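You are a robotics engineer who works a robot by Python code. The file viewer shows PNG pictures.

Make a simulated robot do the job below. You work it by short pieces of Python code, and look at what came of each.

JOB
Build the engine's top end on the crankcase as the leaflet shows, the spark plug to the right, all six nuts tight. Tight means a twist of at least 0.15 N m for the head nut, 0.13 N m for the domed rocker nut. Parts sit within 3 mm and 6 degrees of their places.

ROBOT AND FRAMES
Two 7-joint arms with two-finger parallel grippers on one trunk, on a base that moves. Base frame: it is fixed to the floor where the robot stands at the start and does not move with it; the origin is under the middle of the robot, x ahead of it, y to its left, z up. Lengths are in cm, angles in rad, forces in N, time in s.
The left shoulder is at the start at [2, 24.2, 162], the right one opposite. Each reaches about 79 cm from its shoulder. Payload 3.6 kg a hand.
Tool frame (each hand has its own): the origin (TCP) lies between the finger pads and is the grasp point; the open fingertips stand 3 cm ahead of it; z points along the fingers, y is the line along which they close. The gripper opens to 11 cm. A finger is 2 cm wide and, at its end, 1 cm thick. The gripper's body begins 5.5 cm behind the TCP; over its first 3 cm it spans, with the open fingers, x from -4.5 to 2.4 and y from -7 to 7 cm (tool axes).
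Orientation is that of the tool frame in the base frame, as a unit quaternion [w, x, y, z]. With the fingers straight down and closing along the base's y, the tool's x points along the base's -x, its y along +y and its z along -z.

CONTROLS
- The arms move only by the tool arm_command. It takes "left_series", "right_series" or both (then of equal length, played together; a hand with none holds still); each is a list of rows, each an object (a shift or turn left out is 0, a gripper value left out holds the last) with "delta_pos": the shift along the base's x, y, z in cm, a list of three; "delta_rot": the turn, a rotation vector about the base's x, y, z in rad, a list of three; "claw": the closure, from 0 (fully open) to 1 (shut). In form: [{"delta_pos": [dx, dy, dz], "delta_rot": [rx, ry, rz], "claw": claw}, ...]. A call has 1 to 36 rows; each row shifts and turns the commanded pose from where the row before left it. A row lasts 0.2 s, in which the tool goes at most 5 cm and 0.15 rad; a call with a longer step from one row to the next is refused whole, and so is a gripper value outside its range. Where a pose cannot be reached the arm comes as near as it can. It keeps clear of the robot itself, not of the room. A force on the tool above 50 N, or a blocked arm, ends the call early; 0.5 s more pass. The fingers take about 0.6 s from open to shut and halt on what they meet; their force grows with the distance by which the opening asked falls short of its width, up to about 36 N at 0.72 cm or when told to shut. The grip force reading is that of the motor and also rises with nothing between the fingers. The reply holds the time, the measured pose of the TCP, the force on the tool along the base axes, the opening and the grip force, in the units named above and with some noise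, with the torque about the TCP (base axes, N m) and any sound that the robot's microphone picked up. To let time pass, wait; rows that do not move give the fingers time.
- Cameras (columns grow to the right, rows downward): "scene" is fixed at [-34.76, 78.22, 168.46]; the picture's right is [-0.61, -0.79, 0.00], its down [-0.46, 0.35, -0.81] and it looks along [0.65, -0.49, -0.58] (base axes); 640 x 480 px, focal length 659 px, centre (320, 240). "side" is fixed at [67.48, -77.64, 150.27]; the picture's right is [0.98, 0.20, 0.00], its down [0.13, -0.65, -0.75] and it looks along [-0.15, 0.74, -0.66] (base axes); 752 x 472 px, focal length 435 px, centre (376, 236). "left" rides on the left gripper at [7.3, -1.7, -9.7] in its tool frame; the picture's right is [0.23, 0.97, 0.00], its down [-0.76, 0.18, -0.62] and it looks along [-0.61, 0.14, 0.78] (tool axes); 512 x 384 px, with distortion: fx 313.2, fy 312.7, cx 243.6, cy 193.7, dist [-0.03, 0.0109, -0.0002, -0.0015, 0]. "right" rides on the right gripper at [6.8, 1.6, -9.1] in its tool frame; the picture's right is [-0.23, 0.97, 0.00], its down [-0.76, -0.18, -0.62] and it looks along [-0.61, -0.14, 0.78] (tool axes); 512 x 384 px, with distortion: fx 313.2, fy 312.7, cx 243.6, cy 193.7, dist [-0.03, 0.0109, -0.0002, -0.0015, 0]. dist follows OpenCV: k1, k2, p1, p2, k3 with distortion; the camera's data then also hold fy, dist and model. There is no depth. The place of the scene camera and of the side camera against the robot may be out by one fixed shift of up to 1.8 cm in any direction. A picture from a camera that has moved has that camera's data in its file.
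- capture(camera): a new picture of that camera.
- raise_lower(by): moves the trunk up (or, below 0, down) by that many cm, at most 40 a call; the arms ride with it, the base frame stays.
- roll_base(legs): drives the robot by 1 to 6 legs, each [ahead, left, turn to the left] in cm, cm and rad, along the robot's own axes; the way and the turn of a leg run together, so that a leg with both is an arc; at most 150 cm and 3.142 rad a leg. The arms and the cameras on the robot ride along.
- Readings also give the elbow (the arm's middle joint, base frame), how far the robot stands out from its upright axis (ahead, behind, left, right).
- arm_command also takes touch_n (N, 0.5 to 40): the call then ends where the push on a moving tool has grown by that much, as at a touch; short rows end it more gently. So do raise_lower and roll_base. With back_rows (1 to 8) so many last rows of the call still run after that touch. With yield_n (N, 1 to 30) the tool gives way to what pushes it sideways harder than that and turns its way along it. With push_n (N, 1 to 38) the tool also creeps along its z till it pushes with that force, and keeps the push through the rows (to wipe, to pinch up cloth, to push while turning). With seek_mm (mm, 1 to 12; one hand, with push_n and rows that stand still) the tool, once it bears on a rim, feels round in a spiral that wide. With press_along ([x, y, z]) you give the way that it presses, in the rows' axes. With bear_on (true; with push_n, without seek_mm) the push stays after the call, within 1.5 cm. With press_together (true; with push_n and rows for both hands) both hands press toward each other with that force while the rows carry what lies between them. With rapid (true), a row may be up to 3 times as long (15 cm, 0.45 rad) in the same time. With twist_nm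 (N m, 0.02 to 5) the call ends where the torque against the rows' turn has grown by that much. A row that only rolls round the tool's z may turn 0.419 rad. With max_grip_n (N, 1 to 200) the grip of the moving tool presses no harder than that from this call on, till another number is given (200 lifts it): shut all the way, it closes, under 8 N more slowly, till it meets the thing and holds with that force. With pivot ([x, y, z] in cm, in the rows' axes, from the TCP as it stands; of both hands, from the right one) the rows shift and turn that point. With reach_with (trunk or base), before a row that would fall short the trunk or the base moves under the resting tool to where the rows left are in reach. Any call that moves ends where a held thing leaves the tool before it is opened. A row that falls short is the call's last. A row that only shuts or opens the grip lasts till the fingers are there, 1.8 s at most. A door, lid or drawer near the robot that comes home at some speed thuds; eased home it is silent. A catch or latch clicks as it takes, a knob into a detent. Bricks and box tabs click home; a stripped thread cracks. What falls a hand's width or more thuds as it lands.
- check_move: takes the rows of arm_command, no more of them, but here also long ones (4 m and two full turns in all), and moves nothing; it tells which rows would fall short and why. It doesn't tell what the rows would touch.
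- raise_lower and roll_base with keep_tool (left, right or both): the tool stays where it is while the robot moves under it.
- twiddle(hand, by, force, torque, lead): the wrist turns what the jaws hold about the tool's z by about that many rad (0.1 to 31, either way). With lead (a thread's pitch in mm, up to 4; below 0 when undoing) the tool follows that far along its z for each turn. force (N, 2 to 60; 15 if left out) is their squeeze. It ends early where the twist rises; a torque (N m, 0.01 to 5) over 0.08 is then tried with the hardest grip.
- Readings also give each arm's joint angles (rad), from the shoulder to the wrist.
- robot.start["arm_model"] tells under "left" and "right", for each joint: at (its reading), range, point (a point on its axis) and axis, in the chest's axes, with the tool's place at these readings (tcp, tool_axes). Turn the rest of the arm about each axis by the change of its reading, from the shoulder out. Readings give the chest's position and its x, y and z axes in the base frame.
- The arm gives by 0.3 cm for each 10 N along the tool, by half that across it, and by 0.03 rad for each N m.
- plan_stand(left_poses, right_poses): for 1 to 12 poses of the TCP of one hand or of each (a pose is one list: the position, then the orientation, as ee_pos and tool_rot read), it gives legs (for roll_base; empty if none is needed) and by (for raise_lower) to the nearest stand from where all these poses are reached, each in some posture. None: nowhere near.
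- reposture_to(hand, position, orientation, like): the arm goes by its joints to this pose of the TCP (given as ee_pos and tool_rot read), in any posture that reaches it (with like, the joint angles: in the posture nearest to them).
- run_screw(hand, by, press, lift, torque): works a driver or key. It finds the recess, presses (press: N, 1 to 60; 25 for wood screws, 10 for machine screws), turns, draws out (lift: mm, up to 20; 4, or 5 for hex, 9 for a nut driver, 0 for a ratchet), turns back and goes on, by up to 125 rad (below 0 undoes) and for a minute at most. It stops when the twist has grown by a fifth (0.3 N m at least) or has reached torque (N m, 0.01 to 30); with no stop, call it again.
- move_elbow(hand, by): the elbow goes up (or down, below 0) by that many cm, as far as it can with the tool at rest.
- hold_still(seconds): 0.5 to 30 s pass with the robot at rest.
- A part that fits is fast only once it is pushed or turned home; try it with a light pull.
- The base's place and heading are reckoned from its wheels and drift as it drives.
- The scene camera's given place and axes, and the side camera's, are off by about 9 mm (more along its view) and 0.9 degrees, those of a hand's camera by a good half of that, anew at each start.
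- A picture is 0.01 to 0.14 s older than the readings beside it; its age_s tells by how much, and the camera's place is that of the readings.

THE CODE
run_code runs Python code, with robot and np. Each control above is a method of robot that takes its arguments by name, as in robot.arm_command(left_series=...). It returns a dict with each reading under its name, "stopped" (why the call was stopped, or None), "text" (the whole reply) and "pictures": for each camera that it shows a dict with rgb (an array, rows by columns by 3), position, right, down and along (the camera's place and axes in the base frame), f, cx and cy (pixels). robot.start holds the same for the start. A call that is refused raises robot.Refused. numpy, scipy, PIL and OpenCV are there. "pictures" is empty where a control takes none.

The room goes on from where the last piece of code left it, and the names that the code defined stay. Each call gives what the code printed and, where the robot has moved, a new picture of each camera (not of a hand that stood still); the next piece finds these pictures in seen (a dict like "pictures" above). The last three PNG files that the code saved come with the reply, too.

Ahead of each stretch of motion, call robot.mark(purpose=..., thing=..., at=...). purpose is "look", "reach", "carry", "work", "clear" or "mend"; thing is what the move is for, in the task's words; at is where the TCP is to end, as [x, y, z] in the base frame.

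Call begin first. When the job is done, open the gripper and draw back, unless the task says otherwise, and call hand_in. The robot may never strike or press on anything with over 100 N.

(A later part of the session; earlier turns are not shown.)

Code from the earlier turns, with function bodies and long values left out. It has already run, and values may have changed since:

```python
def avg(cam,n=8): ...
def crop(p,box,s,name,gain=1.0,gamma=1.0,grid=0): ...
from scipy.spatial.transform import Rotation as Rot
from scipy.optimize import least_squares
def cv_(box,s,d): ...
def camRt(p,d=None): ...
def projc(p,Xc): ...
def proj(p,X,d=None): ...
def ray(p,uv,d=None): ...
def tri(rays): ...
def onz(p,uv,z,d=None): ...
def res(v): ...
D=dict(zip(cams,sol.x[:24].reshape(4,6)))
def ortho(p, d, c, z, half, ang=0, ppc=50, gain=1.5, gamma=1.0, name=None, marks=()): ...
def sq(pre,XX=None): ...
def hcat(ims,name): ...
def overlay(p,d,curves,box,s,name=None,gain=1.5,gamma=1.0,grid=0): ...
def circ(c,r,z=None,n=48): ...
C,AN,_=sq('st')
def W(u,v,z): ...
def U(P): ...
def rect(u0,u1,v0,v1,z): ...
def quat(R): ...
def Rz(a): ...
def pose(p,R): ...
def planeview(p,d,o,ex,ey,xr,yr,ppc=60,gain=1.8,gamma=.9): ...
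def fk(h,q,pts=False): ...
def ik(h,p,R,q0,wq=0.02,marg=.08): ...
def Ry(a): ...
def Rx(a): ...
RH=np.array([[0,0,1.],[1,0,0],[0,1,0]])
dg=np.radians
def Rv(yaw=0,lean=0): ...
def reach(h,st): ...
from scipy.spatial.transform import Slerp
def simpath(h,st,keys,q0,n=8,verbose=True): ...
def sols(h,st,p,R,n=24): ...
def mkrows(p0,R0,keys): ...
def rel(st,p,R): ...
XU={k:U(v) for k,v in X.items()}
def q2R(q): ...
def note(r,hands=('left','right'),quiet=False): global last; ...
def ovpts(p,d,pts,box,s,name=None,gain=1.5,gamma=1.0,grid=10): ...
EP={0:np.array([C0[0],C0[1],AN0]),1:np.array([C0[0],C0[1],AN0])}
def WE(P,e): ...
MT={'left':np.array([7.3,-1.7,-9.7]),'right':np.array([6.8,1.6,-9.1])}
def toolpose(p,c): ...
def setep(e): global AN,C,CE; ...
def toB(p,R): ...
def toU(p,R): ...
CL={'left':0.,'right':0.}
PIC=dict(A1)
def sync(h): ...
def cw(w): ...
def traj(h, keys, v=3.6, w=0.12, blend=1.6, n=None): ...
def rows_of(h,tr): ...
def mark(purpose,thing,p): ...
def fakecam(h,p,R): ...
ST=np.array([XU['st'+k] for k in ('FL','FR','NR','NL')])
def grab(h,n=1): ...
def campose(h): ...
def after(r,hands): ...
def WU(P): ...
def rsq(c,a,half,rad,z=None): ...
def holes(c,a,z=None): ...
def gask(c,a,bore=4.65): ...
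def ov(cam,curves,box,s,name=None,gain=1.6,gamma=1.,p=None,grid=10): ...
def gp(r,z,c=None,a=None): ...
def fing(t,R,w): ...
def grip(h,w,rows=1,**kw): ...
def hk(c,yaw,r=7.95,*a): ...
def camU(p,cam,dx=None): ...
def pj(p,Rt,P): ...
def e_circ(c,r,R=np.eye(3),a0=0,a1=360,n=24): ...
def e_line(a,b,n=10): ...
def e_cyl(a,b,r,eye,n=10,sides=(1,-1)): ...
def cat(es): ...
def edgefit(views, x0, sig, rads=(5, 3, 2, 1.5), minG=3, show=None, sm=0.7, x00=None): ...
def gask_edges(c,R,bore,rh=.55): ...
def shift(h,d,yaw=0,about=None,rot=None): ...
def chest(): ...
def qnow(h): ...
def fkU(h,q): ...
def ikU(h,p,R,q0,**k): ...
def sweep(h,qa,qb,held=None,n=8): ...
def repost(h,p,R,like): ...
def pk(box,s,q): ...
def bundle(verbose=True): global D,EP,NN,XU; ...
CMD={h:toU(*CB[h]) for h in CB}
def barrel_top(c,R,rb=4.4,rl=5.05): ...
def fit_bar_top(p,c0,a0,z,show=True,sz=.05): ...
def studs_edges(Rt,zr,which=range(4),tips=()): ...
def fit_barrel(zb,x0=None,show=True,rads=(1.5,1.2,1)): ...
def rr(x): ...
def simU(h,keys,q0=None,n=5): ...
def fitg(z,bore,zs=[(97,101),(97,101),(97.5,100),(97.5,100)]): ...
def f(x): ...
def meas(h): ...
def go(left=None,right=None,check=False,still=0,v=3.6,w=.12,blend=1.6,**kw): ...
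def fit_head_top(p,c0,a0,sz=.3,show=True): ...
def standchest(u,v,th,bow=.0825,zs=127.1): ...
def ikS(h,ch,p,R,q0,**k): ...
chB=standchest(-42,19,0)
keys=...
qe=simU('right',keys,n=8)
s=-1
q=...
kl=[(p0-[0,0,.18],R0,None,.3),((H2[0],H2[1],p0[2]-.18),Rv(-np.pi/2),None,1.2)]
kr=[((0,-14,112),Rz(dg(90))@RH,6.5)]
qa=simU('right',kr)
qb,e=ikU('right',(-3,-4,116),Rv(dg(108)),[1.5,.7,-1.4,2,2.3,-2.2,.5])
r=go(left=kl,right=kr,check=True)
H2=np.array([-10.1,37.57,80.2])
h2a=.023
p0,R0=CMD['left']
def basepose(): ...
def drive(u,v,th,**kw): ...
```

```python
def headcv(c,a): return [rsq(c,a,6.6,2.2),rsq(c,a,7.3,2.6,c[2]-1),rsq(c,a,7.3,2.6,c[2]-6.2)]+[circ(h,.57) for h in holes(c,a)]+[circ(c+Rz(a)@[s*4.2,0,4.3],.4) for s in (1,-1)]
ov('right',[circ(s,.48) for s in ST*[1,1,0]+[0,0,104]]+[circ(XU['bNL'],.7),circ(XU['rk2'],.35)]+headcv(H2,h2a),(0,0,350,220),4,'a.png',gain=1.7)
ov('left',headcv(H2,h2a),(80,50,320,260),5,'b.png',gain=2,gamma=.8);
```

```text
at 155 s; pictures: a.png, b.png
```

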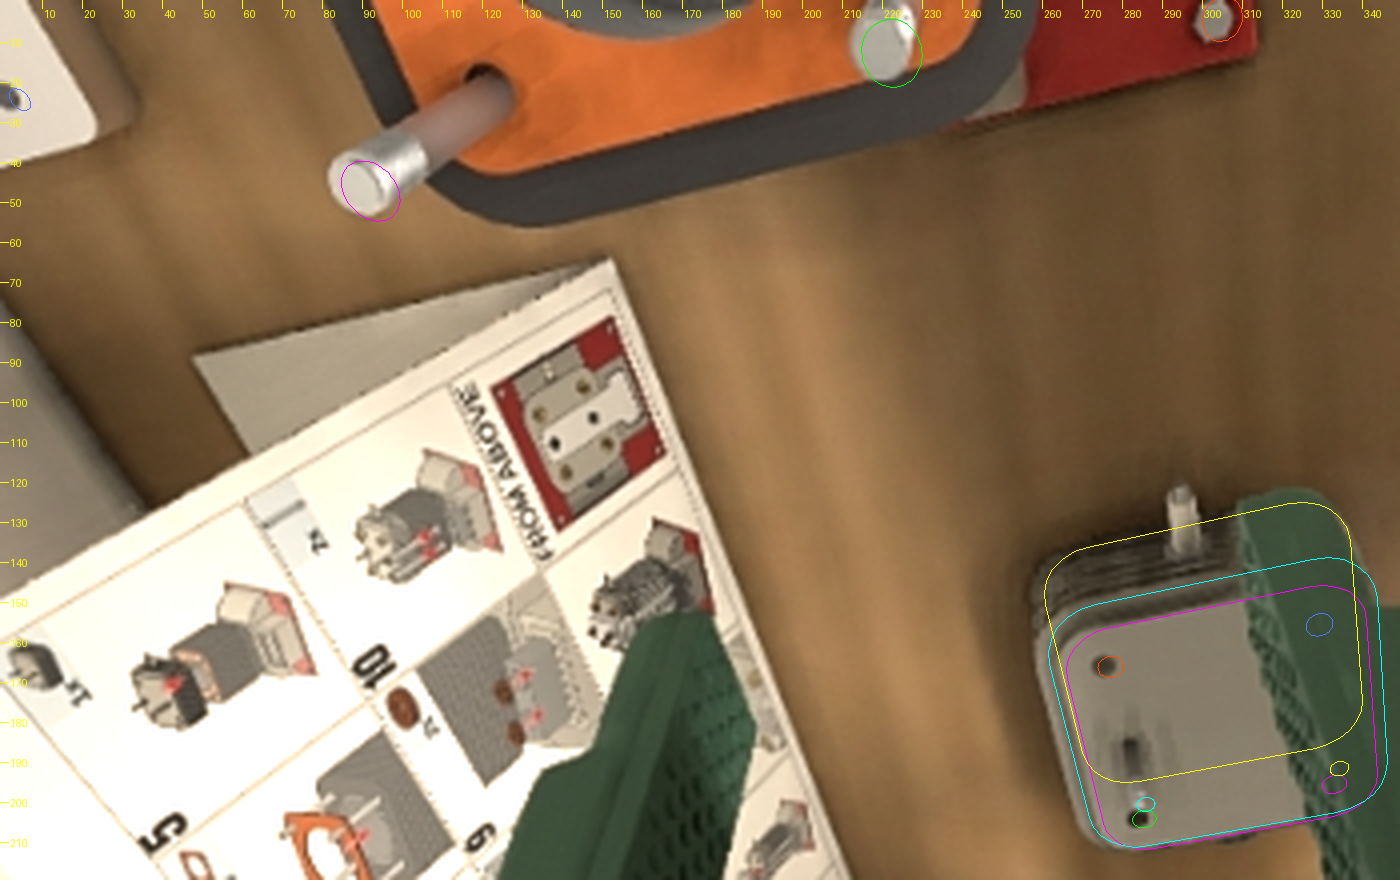

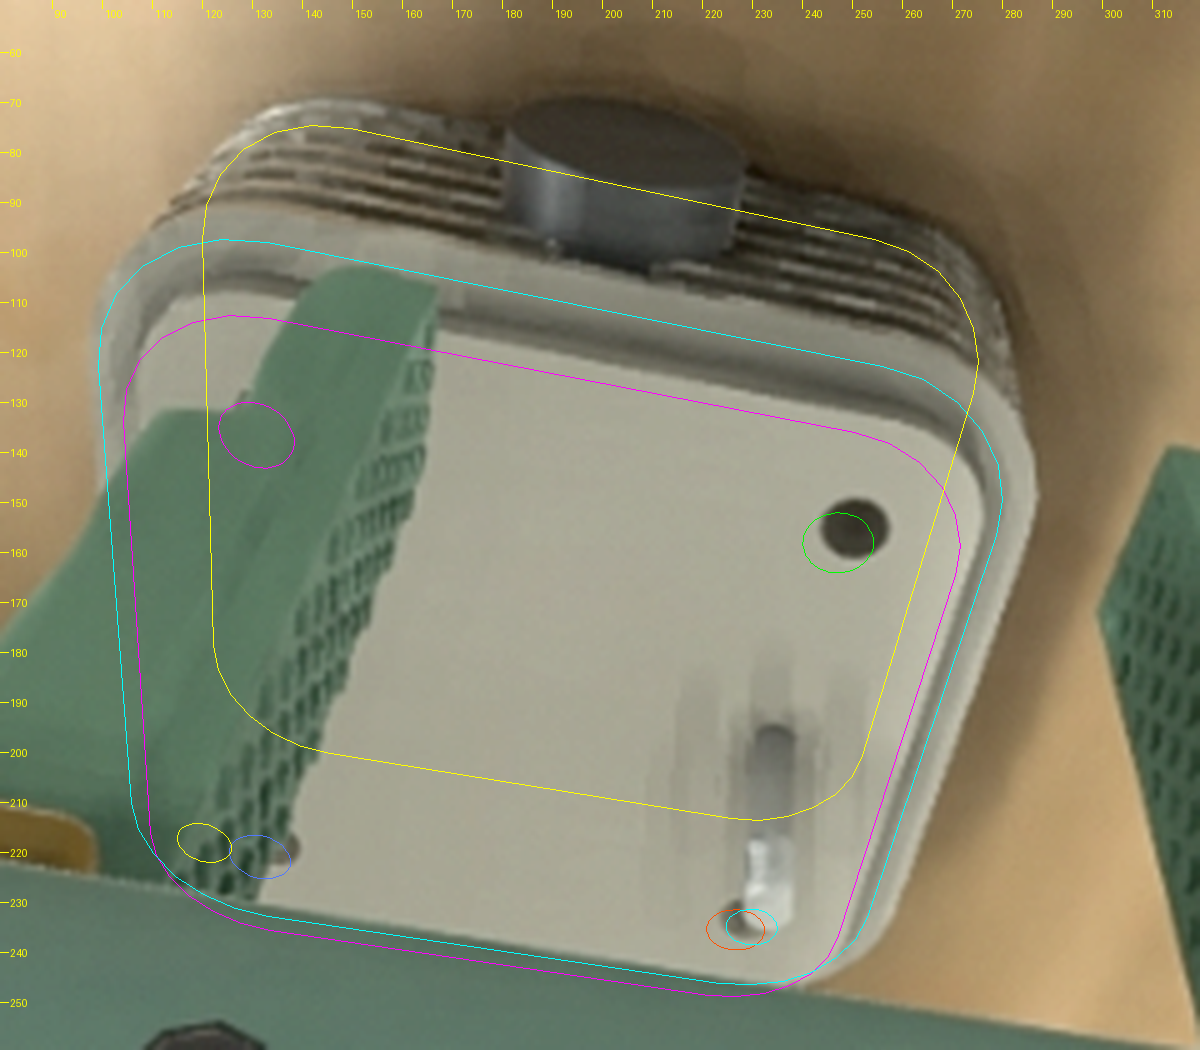

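```python
def register(e,obs,sig=(.5,.5,.015)):
    e0=EP[CE].copy()
    def res(x):
        r=[x[:3]/sig]
        for j,(cam,p,pts) in enumerate(obs):
            n=x[3+6*j:9+6*j]; r.append(n/([.08]*3+[.002]*3))
            for P,uv in pts: r.append((proj(p,WE(P,e0+x[:3]),D[cam]+n)-uv)/.4)
        return np.concatenate(r)
    s=least_squares(res,np.zeros(3+6*len(obs)),loss='soft_l1'); print('epoch',e,s.x,'max res px',np.max(abs(s.fun[9:]))*.4)
    EP[e]=e0+s.x[:3]; setep(e)
hh=holes(H2,h2a)
register(2,[('right',PIC['right'],[(P,pk((0,0),4,q)) for P,q in [([4.6,4.6,104],(361,186)),([-4.6,4.6,104],(882,47)),(XU['bNL'],(1213,18)),(XU['rk2'],(7,97)),(hh[1],(1104,665)),(hh[0],(1140,819))]]),('left',PIC['left'],[(hh[0],pk((80,50),5,(854,528)))])])
for h in MT: sync(h); CMD[h]=((CMD[h][0]+U(last[h+'_ee_pos']))/2,CMD[h][1])
print(CMD)
p=PIC['left']
def f(x):
    Rt=camU(p,'left'); c=x[:3]; R=Rz(x[3]); t=c-[0,0,x[5]]; b=c-[0,0,6.2]
    es=[e_circ(c+R@[4.6,4.6,0],.56,R,n=20),e_line(c+R@[-1,6.6,0],c+R@[4,6.6,0]),e_line(c+R@[6.6,-4,0],c+R@[6.6,4,0]),e_line(c+R@[0,-6.6,0],c+R@[4,-6.6,0]),e_line(t+R@[x[4],-4,0],t+R@[x[4],4,0]),e_line(t+R@[-x[4],1.5,0],t+R@[-x[4],4.5,0]),e_line(b+R@[2.8,x[4],0],b+R@[4.5,x[4],0],5),e_line(b+R@[-2.8,x[4],0],b+R@[-4.5,x[4],0],5)]
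    return (Rt,)+cat(es)
x,sd=edgefit([(p,f)],[H2[0],H2[1],80.2,h2a,7.5,.9],[.3,.3,.1,.02,.2,.3],rads=(3,2,1.5),minG=1.5,show=[((80,50,320,260),4)]); print(x,sd)
```

```text
epoch 2 [ 0.066 -0.002 -0.003 -0.002  0.121  0.041  0.001  0.002  0.004 -0.042  0.229  0.01  -0.002 -0.001 -0.   ] max res px 1.146868777854709
{'left': (array([-7.817, 48.218, 91.854]), array([[-0.004,  1.   , -0.006],
       [ 1.   ,  0.004, -0.004],
       [-0.004, -0.006, -1.   ]])), 'right': (array([ -5.115,   9.889, 115.962]), array([[ 0.   , -1.   ,  0.005],
       [-1.   , -0.   ,  0.002],
       [-0.002, -0.005, -1.   ]]))}
fit: n 74 med|r| 0.22 px
[-9.992 37.604 79.693  0.025  6.95  -1.546] [0.01  0.026 0.034 0.002 0.032 0.105]
at 155 s; pictures: a.png
```

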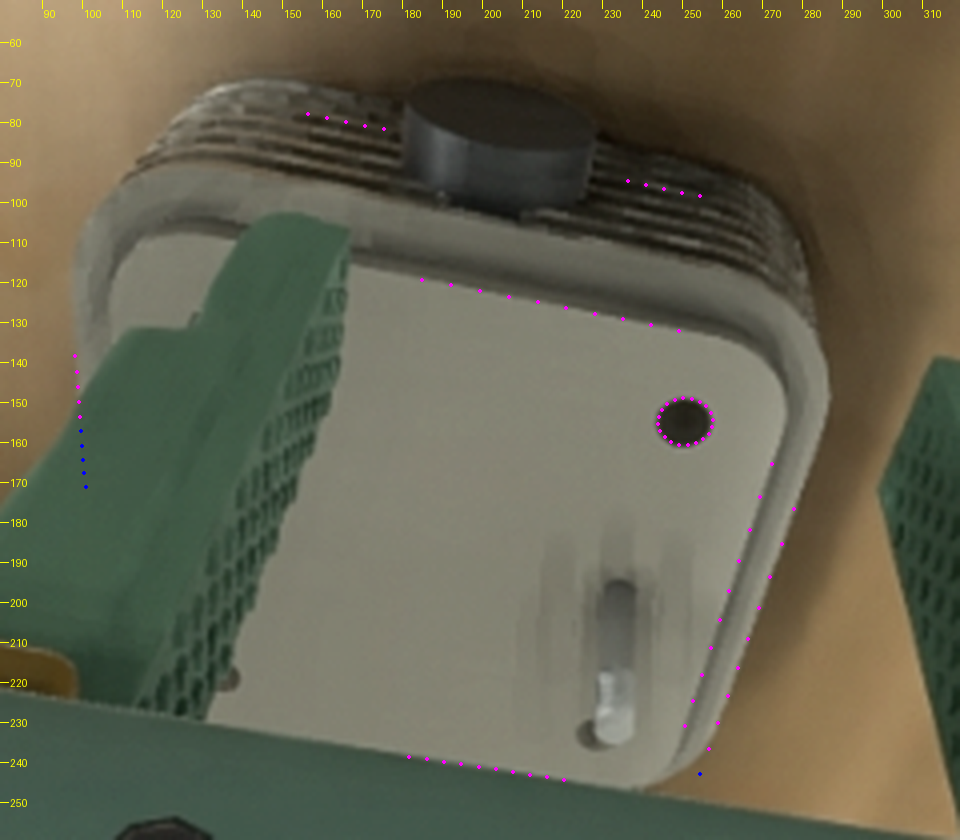

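```python
H2=np.array([-10.0,37.72,80.2]); h2a=.024
RL2,RR2=Rv(h2a-np.pi/2),Rv(h2a+np.pi/2)
def side(s,d,z): p=H2+Rz(h2a)@[0,s*d,0]; p[2]=z; return p
kl=[(side(1,9.4,85),RL2,6.0)]; kr=[((-9.3,26,106),RR2,6.0),(side(-1,9.4,98),RR2),(side(-1,9.4,85),RR2)]
simU('right',kr+[(side(-1,8.5,78.2),RR2)])
r=go(left=kl+[(side(1,8.2,78.2),)],right=kr+[(side(-1,8.2,78.2),)],check=True)
if 'every row' in r['text']:
    go(left=kl,right=kr); print(U(last['right_elbow']),U(last['left_elbow']))
    for h in MT: grab(h,3)
    hcat([ov(h,headcv(H2,h2a),(60,0,420,280),2,None,gain=2,gamma=.8) for h in ('left','right')],'a.png')
```

```text
[ -9.3  26.  106. ] e 0.00 [ 1.53  0.08 -1.52  1.87  2.14 -2.02  0.82] el [ -7.  -3. 123.] wr [ -9.  26. 125.]
[-9.8 28.3 98. ] e 0.00 [ 1.34  0.01 -1.59  1.76  1.89 -1.96  0.75] el [ -9.  -1. 117.] wr [-10.  28. 117.]
[-9.8 28.3 85. ] e 0.00 [ 1.06 -0.   -1.68  1.53  1.51 -1.75  0.5 ] el [-13.  -0. 109.] wr [-10.  28. 104.]
[-9.8 29.2 78.2] e 0.00 [ 0.94 -0.07 -1.72  1.28  1.35 -1.57  0.32] el [-15.   2. 106.] wr [-10.  29.  97.]
15 rows: every row is in reach
t 158.7 stopped: None
  left U [-10.348  46.978  85.15 ] F [0.5, 0.0, -0.2] M [0.0, -0.01, -0.02] w 6.11 g 0.1 q [0.473, 0.976, -1.012, 2.117, 1.367, -1.761, 0.038]
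  right U [-9.824 28.261 85.16 ] F [0.4, 0.6, -0.1] M [-0.02, -0.01, 0.02] w 6.03 g 0.0 q [1.059, 0.0, -1.681, 1.534, 1.518, -1.761, 0.504]
  > left joints allow a turn about the tool's z of: [2.967, -2.967]
  > right joints allow a turn about the tool's z of: [2.443, -3.491]
   left cam-pose [-10.27   47.01   85.134] minus cmd [-0.045 -0.107  0.134] [ 0.001  0.005 -0.004]
   right cam-pose [-9.627 28.249 85.222] minus cmd [ 0.147 -0.074  0.222] [-0.003 -0.001  0.006]
[-12.693  -0.205 109.3  ] [-26.205  70.587 109.54 ]
at 159 s; pictures: scene, right, left, side, a.png
```

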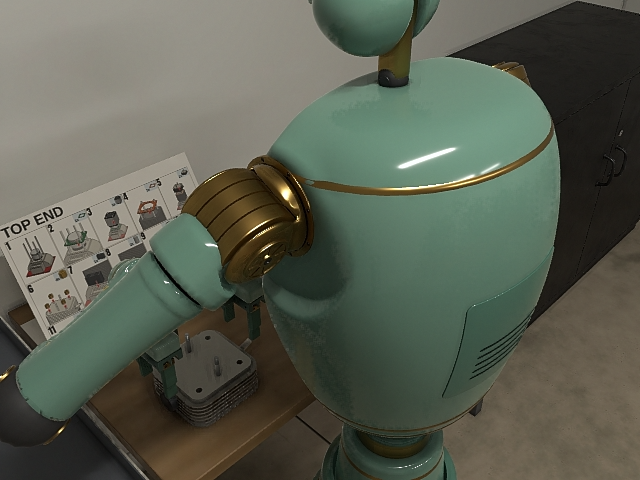

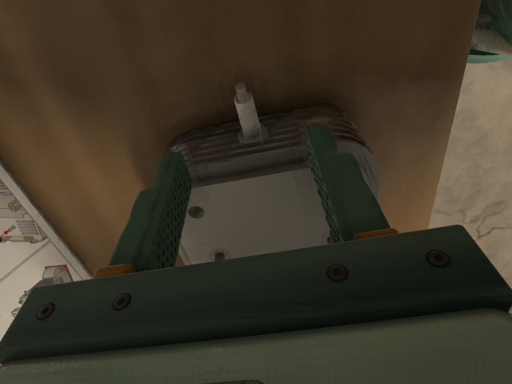

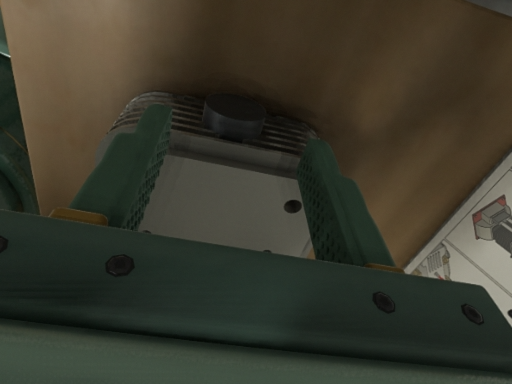

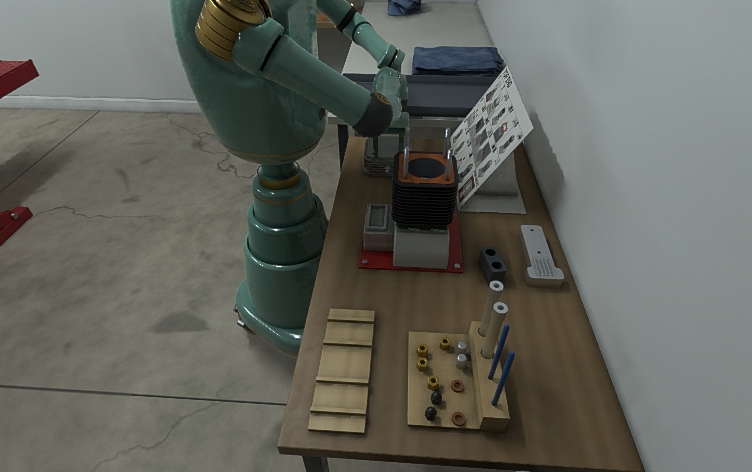

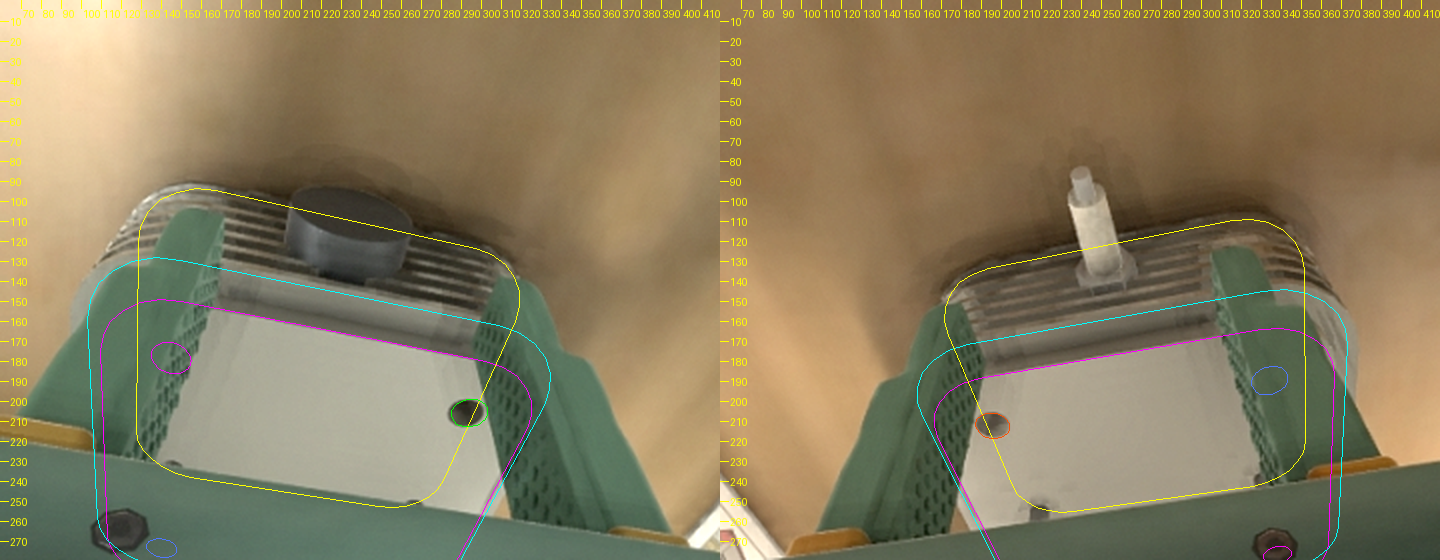

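```python
go(left=[(side(1,9.4,78.6)+[.1,0,0],RL2),(side(1,8.9,78.2)+[.1,.05,0],RL2,None,.8)],right=[(side(-1,9.4,78.6)-[.1,0,0],RR2),(side(-1,8.9,78.1)-[.1,0,0],RR2,None,.8)],v=2,blend=1)
def mid(): return (meas('left')+meas('right'))/2
def together(steps,push=34,**kw):
    # steps: list of (dpos,drot) in the table frame, about the middle between the hands
    rows=[dict(delta_pos=[round(float(x),4) for x in Rz(AN)@np.array(d,float)],delta_rot=[round(float(x),5) for x in Rz(AN)@np.array(w_,float)]) for d,w_ in steps]
    pv=Rz(AN)@((meas('left')-meas('right'))/2)
    r=robot.arm_command(left_series=rows,right_series=[dict(q) for q in rows],press_together=True,push_n=push,pivot=[float(x) for x in pv],**kw)
    note(r)
    for h in MT: grab(h,3); p,R=campose(h); print('  ',h,'cam',p,'rot',Rot.from_matrix(R@Rv(-np.pi/2 if h=='left' else np.pi/2).T).as_rotvec(),'F_uvz',Rz(-AN)@r[h+'_force'])
    return r
Z=([0,0,0],[0,0,0])
mark('work','cylinder head',side(-1,8.6,78.2))
r=together([Z]*5)
```

```text
t 160.2 stopped: None
  left U [-10.347  46.434  78.16 ] F [0.5, 0.4, 0.3] M [0.0, 0.04, 0.0] w 6.11 g 0.1 q [0.394, 0.869, -1.044, 1.913, 1.175, -1.58, -0.096]
  right U [-9.937 28.719 78.11 ] F [-0.1, 0.2, -0.1] M [-0.02, 0.01, -0.01] w 6.03 g 0.1 q [0.929, -0.056, -1.714, 1.3, 1.344, -1.583, 0.326]
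  > left joints allow a turn about the tool's z of: [2.967, -3.84]
  > right joints allow a turn about the tool's z of: [2.793, -3.316]
   left cam-pose [-10.289  46.371  78.199] minus cmd [-0.176 -0.297 -0.001] [-0.003  0.002  0.003]
   right cam-pose [-9.934 28.583 77.927] minus cmd [-0.047 -0.239 -0.173] [-0.004 -0.001  0.008]
t 161.3 stopped: None
  left U [-10.343  46.302  78.16 ] F [-6.9, 35.5, 1.8] M [-0.46, 0.02, -0.01] w 6.12 g 0.1 q [0.4, 0.859, -1.049, 1.908, 1.175, -1.604, -0.082]
  right U [-9.853 29.061 78.19 ] F [-0.3, -36.6, 10.2] M [0.46, -0.01, 0.01] w 6.04 g 0.1 q [0.927, -0.068, -1.709, 1.281, 1.344, -1.583, 0.323]
  > left joints allow a turn about the tool's z of: [2.967, -3.84]
  > right joints allow a turn about the tool's z of: [2.793, -3.316]
   left cam [-10.268  46.233  78.092] rot [ 0.012 -0.     0.025] F_uvz [-2.348 36.088  1.8  ]
   right cam [-9.696 28.957 78.101] rot [-0.004 -0.004  0.026] F_uvz [ -4.933 -36.267  10.2  ]
at 161 s; pictures: scene, right, left, side
```

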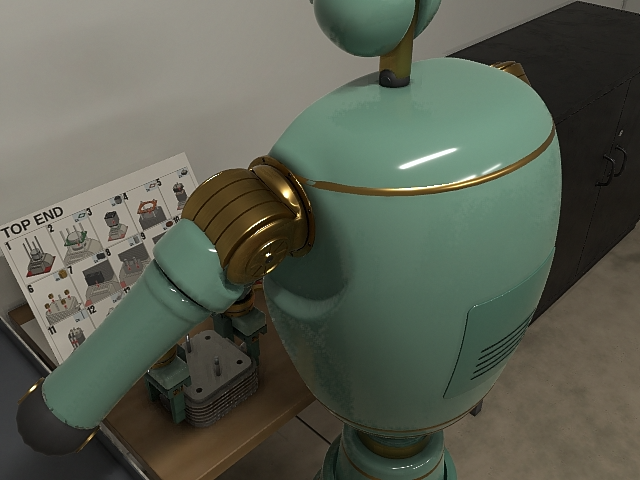

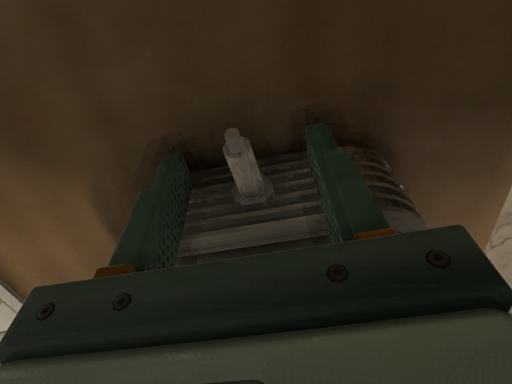

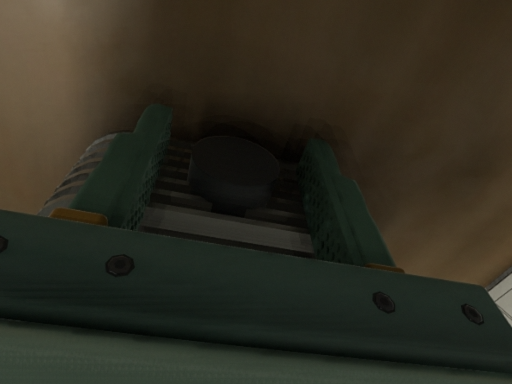

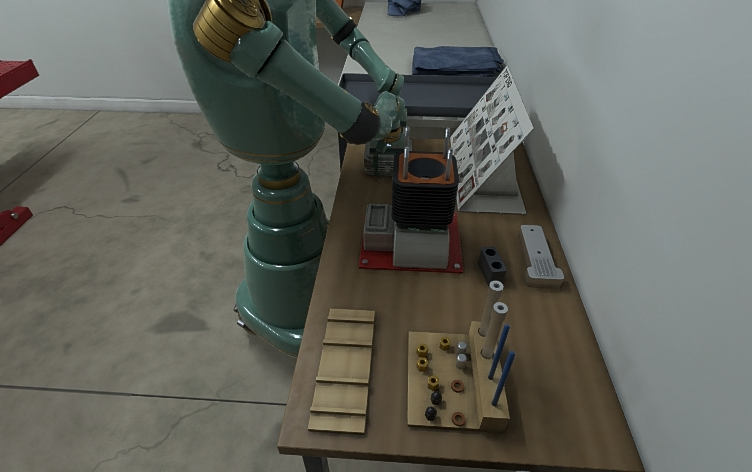

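```python
preL,preR=PIC['left'],PIC['right']
mark('carry','cylinder head',(0,-8.6,100.7))
r=together([([0,0,d],[0,0,0]) for d in (.2,.4,.5,.5,.3,.1)]+[Z]*3,push=36)
hcat([crop(q,(130,90,380,260),2.8,None,gain=3,gamma=.8) for q in (preL,PIC['left'])],'a.png')
hcat([crop(q,(140,100,430,270),2.4,None,gain=2.5,gamma=.8) for q in (preR,PIC['right'])],'b.png')
grab('scene',4); crop(PIC['scene'],(130,310,280,440),6,'c.png',gain=2,gamma=.8)
```

```text
t 163.3 stopped: None
  left U [-10.08  46.47  79.64] F [-3.5, 35.6, -12.6] M [-0.2, 0.04, 0.11] w 6.12 g 0.3 q [0.417, 0.874, -1.045, 1.957, 1.211, -1.662, -0.033]
  right U [-9.559 28.913 79.29 ] F [3.1, -35.1, -11.1] M [0.35, -0.02, 0.23] w 6.04 g 0.0 q [0.948, -0.063, -1.702, 1.319, 1.375, -1.63, 0.354]
  > left joints allow a turn about the tool's z of: [3.142, -3.665]
  > right joints allow a turn about the tool's z of: [2.793, -3.316]
   left cam [-10.004  46.485  79.552] rot [0.021 0.004 0.03 ] F_uvz [  1.037  35.757 -12.6  ]
   right cam [-9.419 28.866 79.357] rot [-0.014 -0.001  0.029] F_uvz [ -1.371 -35.21  -11.1  ]
at 163 s; pictures: scene, right, left, side, a.png, b.png, c.png
```

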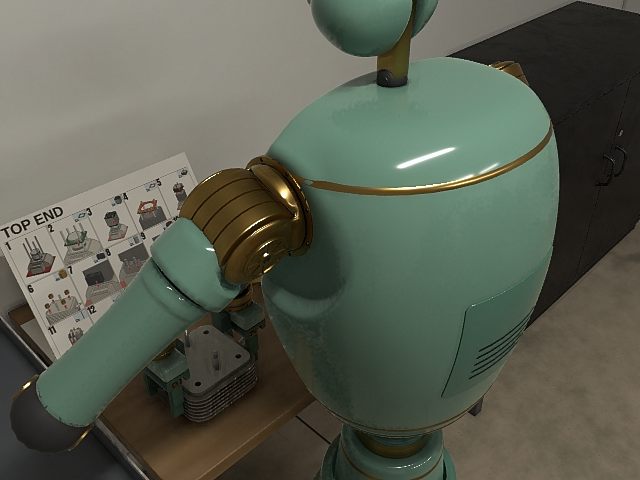

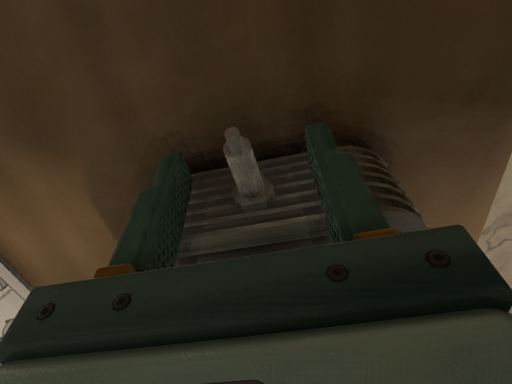

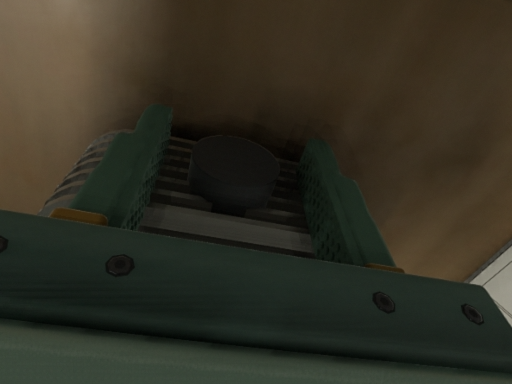

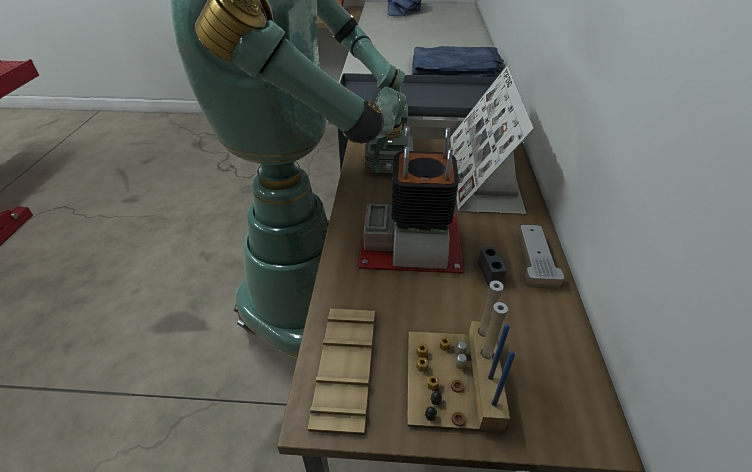

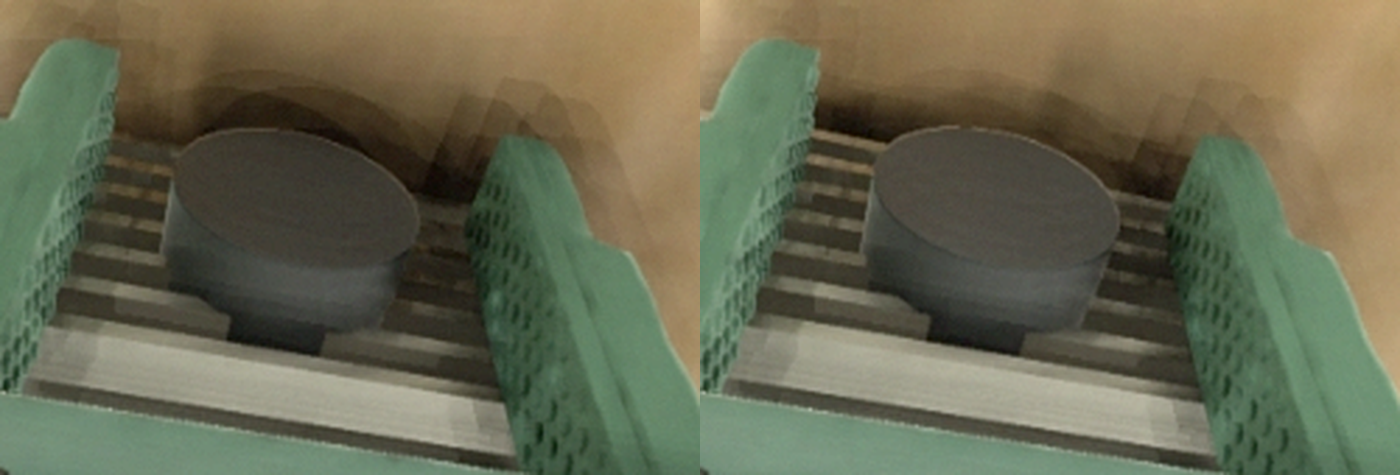

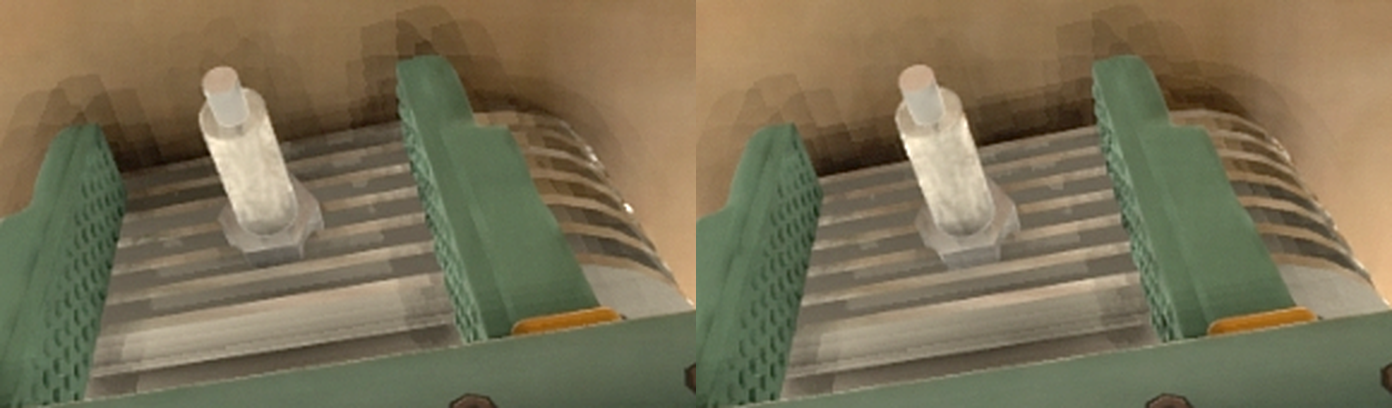

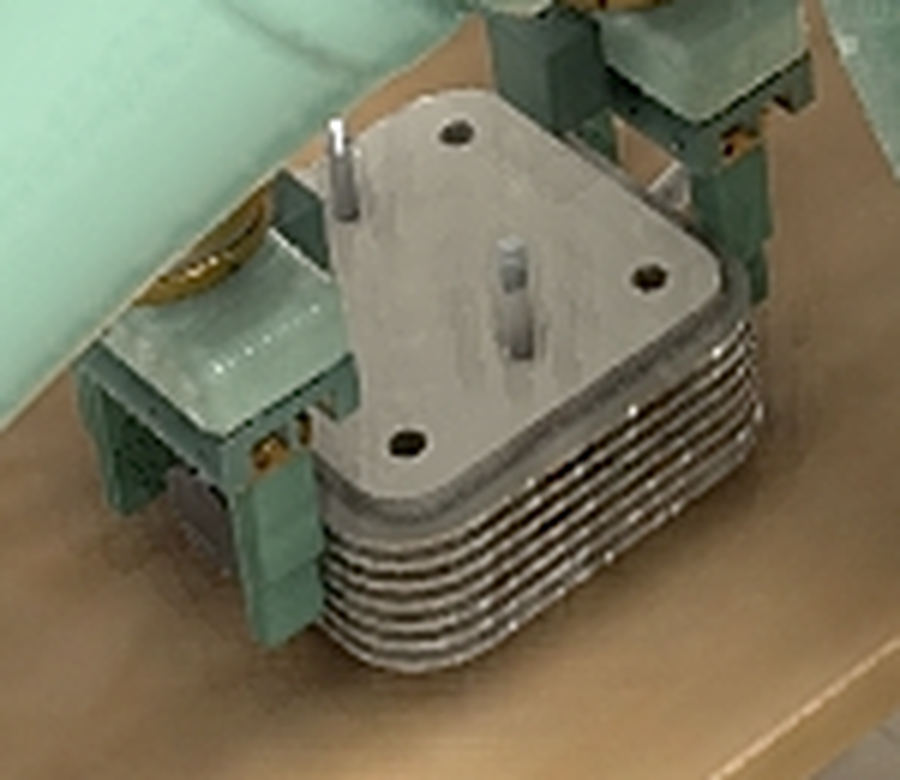

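```python
def midsteps(keys,v=2.6,blend=2.6,m0=None):
    CMD['mid']=(mid() if m0 is None else m0,np.eye(3)); CL['mid']=0
    tr=traj('mid',keys,v=v,blend=blend); p0,R0=CMD['mid']; st=[]
    for p,R,c in tr: st.append((p-p0,Rot.from_matrix(R@R0.T).as_rotvec())); p0,R0=p,R
    return st
def checksteps(st):
    rows=[dict(delta_pos=[float(x) for x in Rz(AN)@d]) for d,w_ in st]
    r=robot.check_move(left_series=rows,right_series=rows); print(len(rows),r['text']); return 'every row' in r['text']
HL,HR=PIC['left'],PIC['right']; HS=PIC['scene']; m1=mid()
Q=Rz(-.03)
keys=[((-9.5,37,98),Q),((-5,24,110),Q),((0,0,110),Q),((0,0,109.3),Q,None,1.0)]
st=midsteps(keys)
if checksteps(st+[(np.array([0,0,-9.]),0)]):
    r=together(st+[Z]*2,push=36); print(mid())
    for c in ('side','scene'): grab(c,5)
    hcat([crop(PIC['left'],(120,0,380,270),2.7,None,gain=2.2,gamma=.8,grid=20),crop(PIC['right'],(130,0,390,270),2.7,None,gain=2.2,gamma=.8,grid=20)],'a.png')
    crop(PIC['side'],(370,60,490,200),8,'b.png',gain=1.8,gamma=.8,grid=10)
```

```text
28 every row is in reach
t 166.5 stopped: stopped in row 14 (left hand): the force on the tool passed its limit at 63 N (the readings are from after the stop); the commanded pose is now the measured one
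  left U [ -7.446  39.228 104.31 ] F [0.7, -0.2, -0.4] M [0.01, -0.02, 0.01] w 6.11 g 0.1 q [1.187, 0.824, -1.183, 2.304, 2.182, -2.276, 0.686]
  right U [ -7.644  21.964 104.24 ] F [-0.2, 1.6, 0.6] M [0.03, -0.02, -0.03] w 6.05 g 0.1 q [1.501, 0.213, -1.538, 1.927, 2.086, -1.99, 0.754]
  > left joints allow a turn about the tool's z of: [4.014, -2.618]
  > right joints allow a turn about the tool's z of: [3.316, -4.189]
  > stops so far: 1, the hardest at 63 N
  > stopped in row 14 (left hand): the force on the tool passed its limit at 63 N (the readings are from after the stop); the commanded pose is now the measured one
   left cam [ -7.489  39.192 104.315] rot [ 0.007  0.002 -0.005] F_uvz [ 0.669 -0.287 -0.4  ]
   right cam [ -7.645  21.948 104.253] rot [-0.002  0.001 -0.005] F_uvz [0.004 1.612 0.6  ]
[ -7.556  30.583 104.28 ]
at 166 s; hardest force stop 63 N; pictures: scene, right, left, side, a.png, b.png
```

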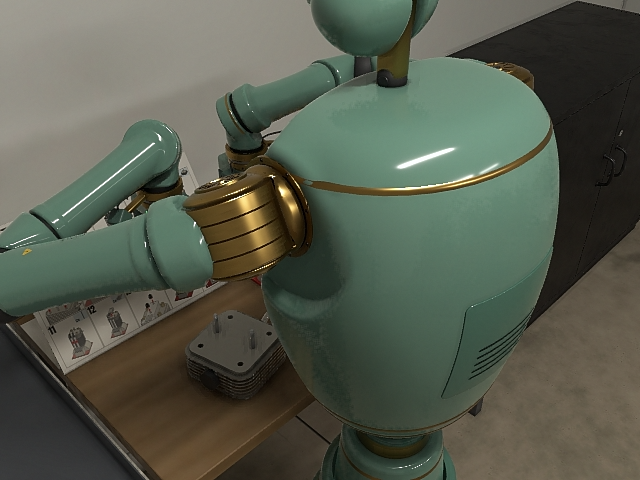

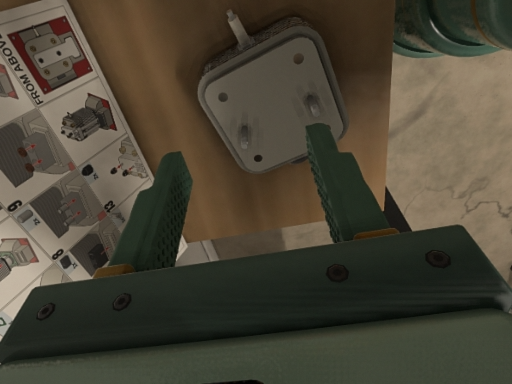

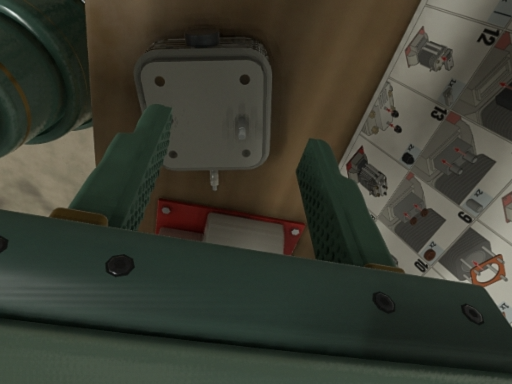

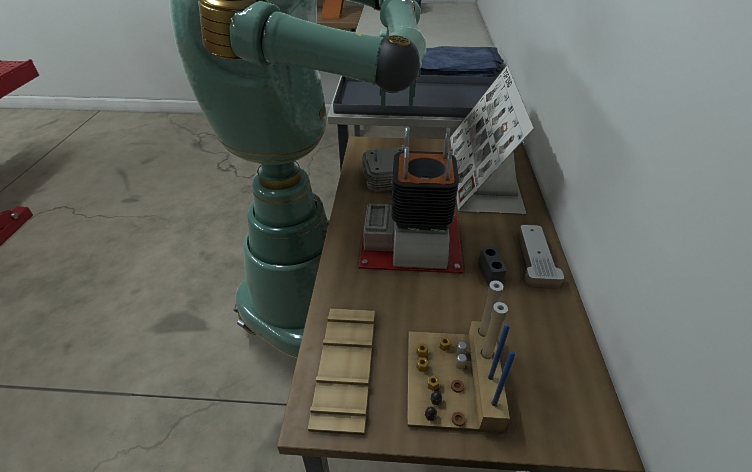

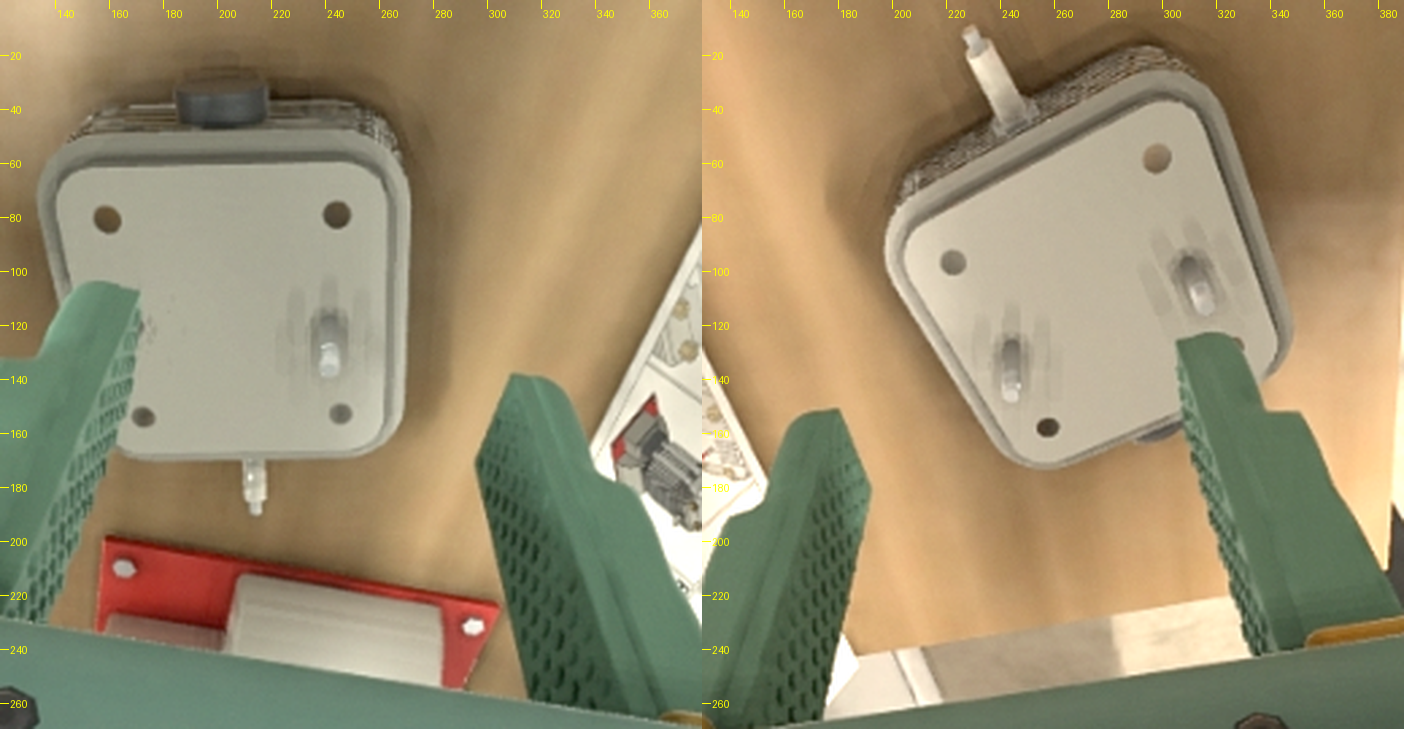

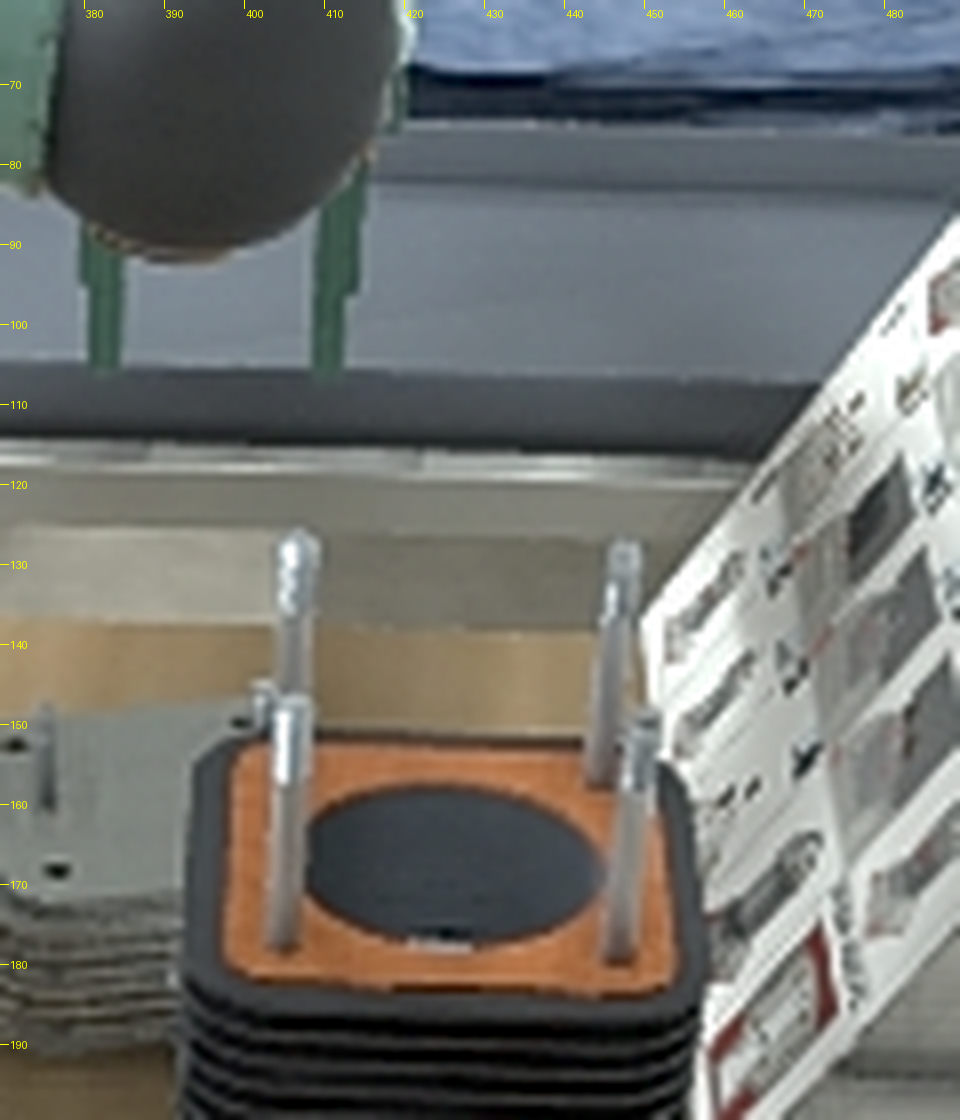

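```python
sync('left'); sync('right')
for c in ['scene','side','left','right']:
    grab(c)
import inspect
from PIL import Image
Image.fromarray(np.hstack([PIC['left']['rgb'],PIC['right']['rgb']])).resize((2048,768),Image.LANCZOS).save('h.png')
Image.fromarray(PIC['scene']['rgb']).resize((1280,960),Image.LANCZOS).save('s.png')
Image.fromarray(PIC['side']['rgb']).resize((1504,944),Image.LANCZOS).save('d.png')
```

```text
at 166 s; pictures: s.png, d.png
```

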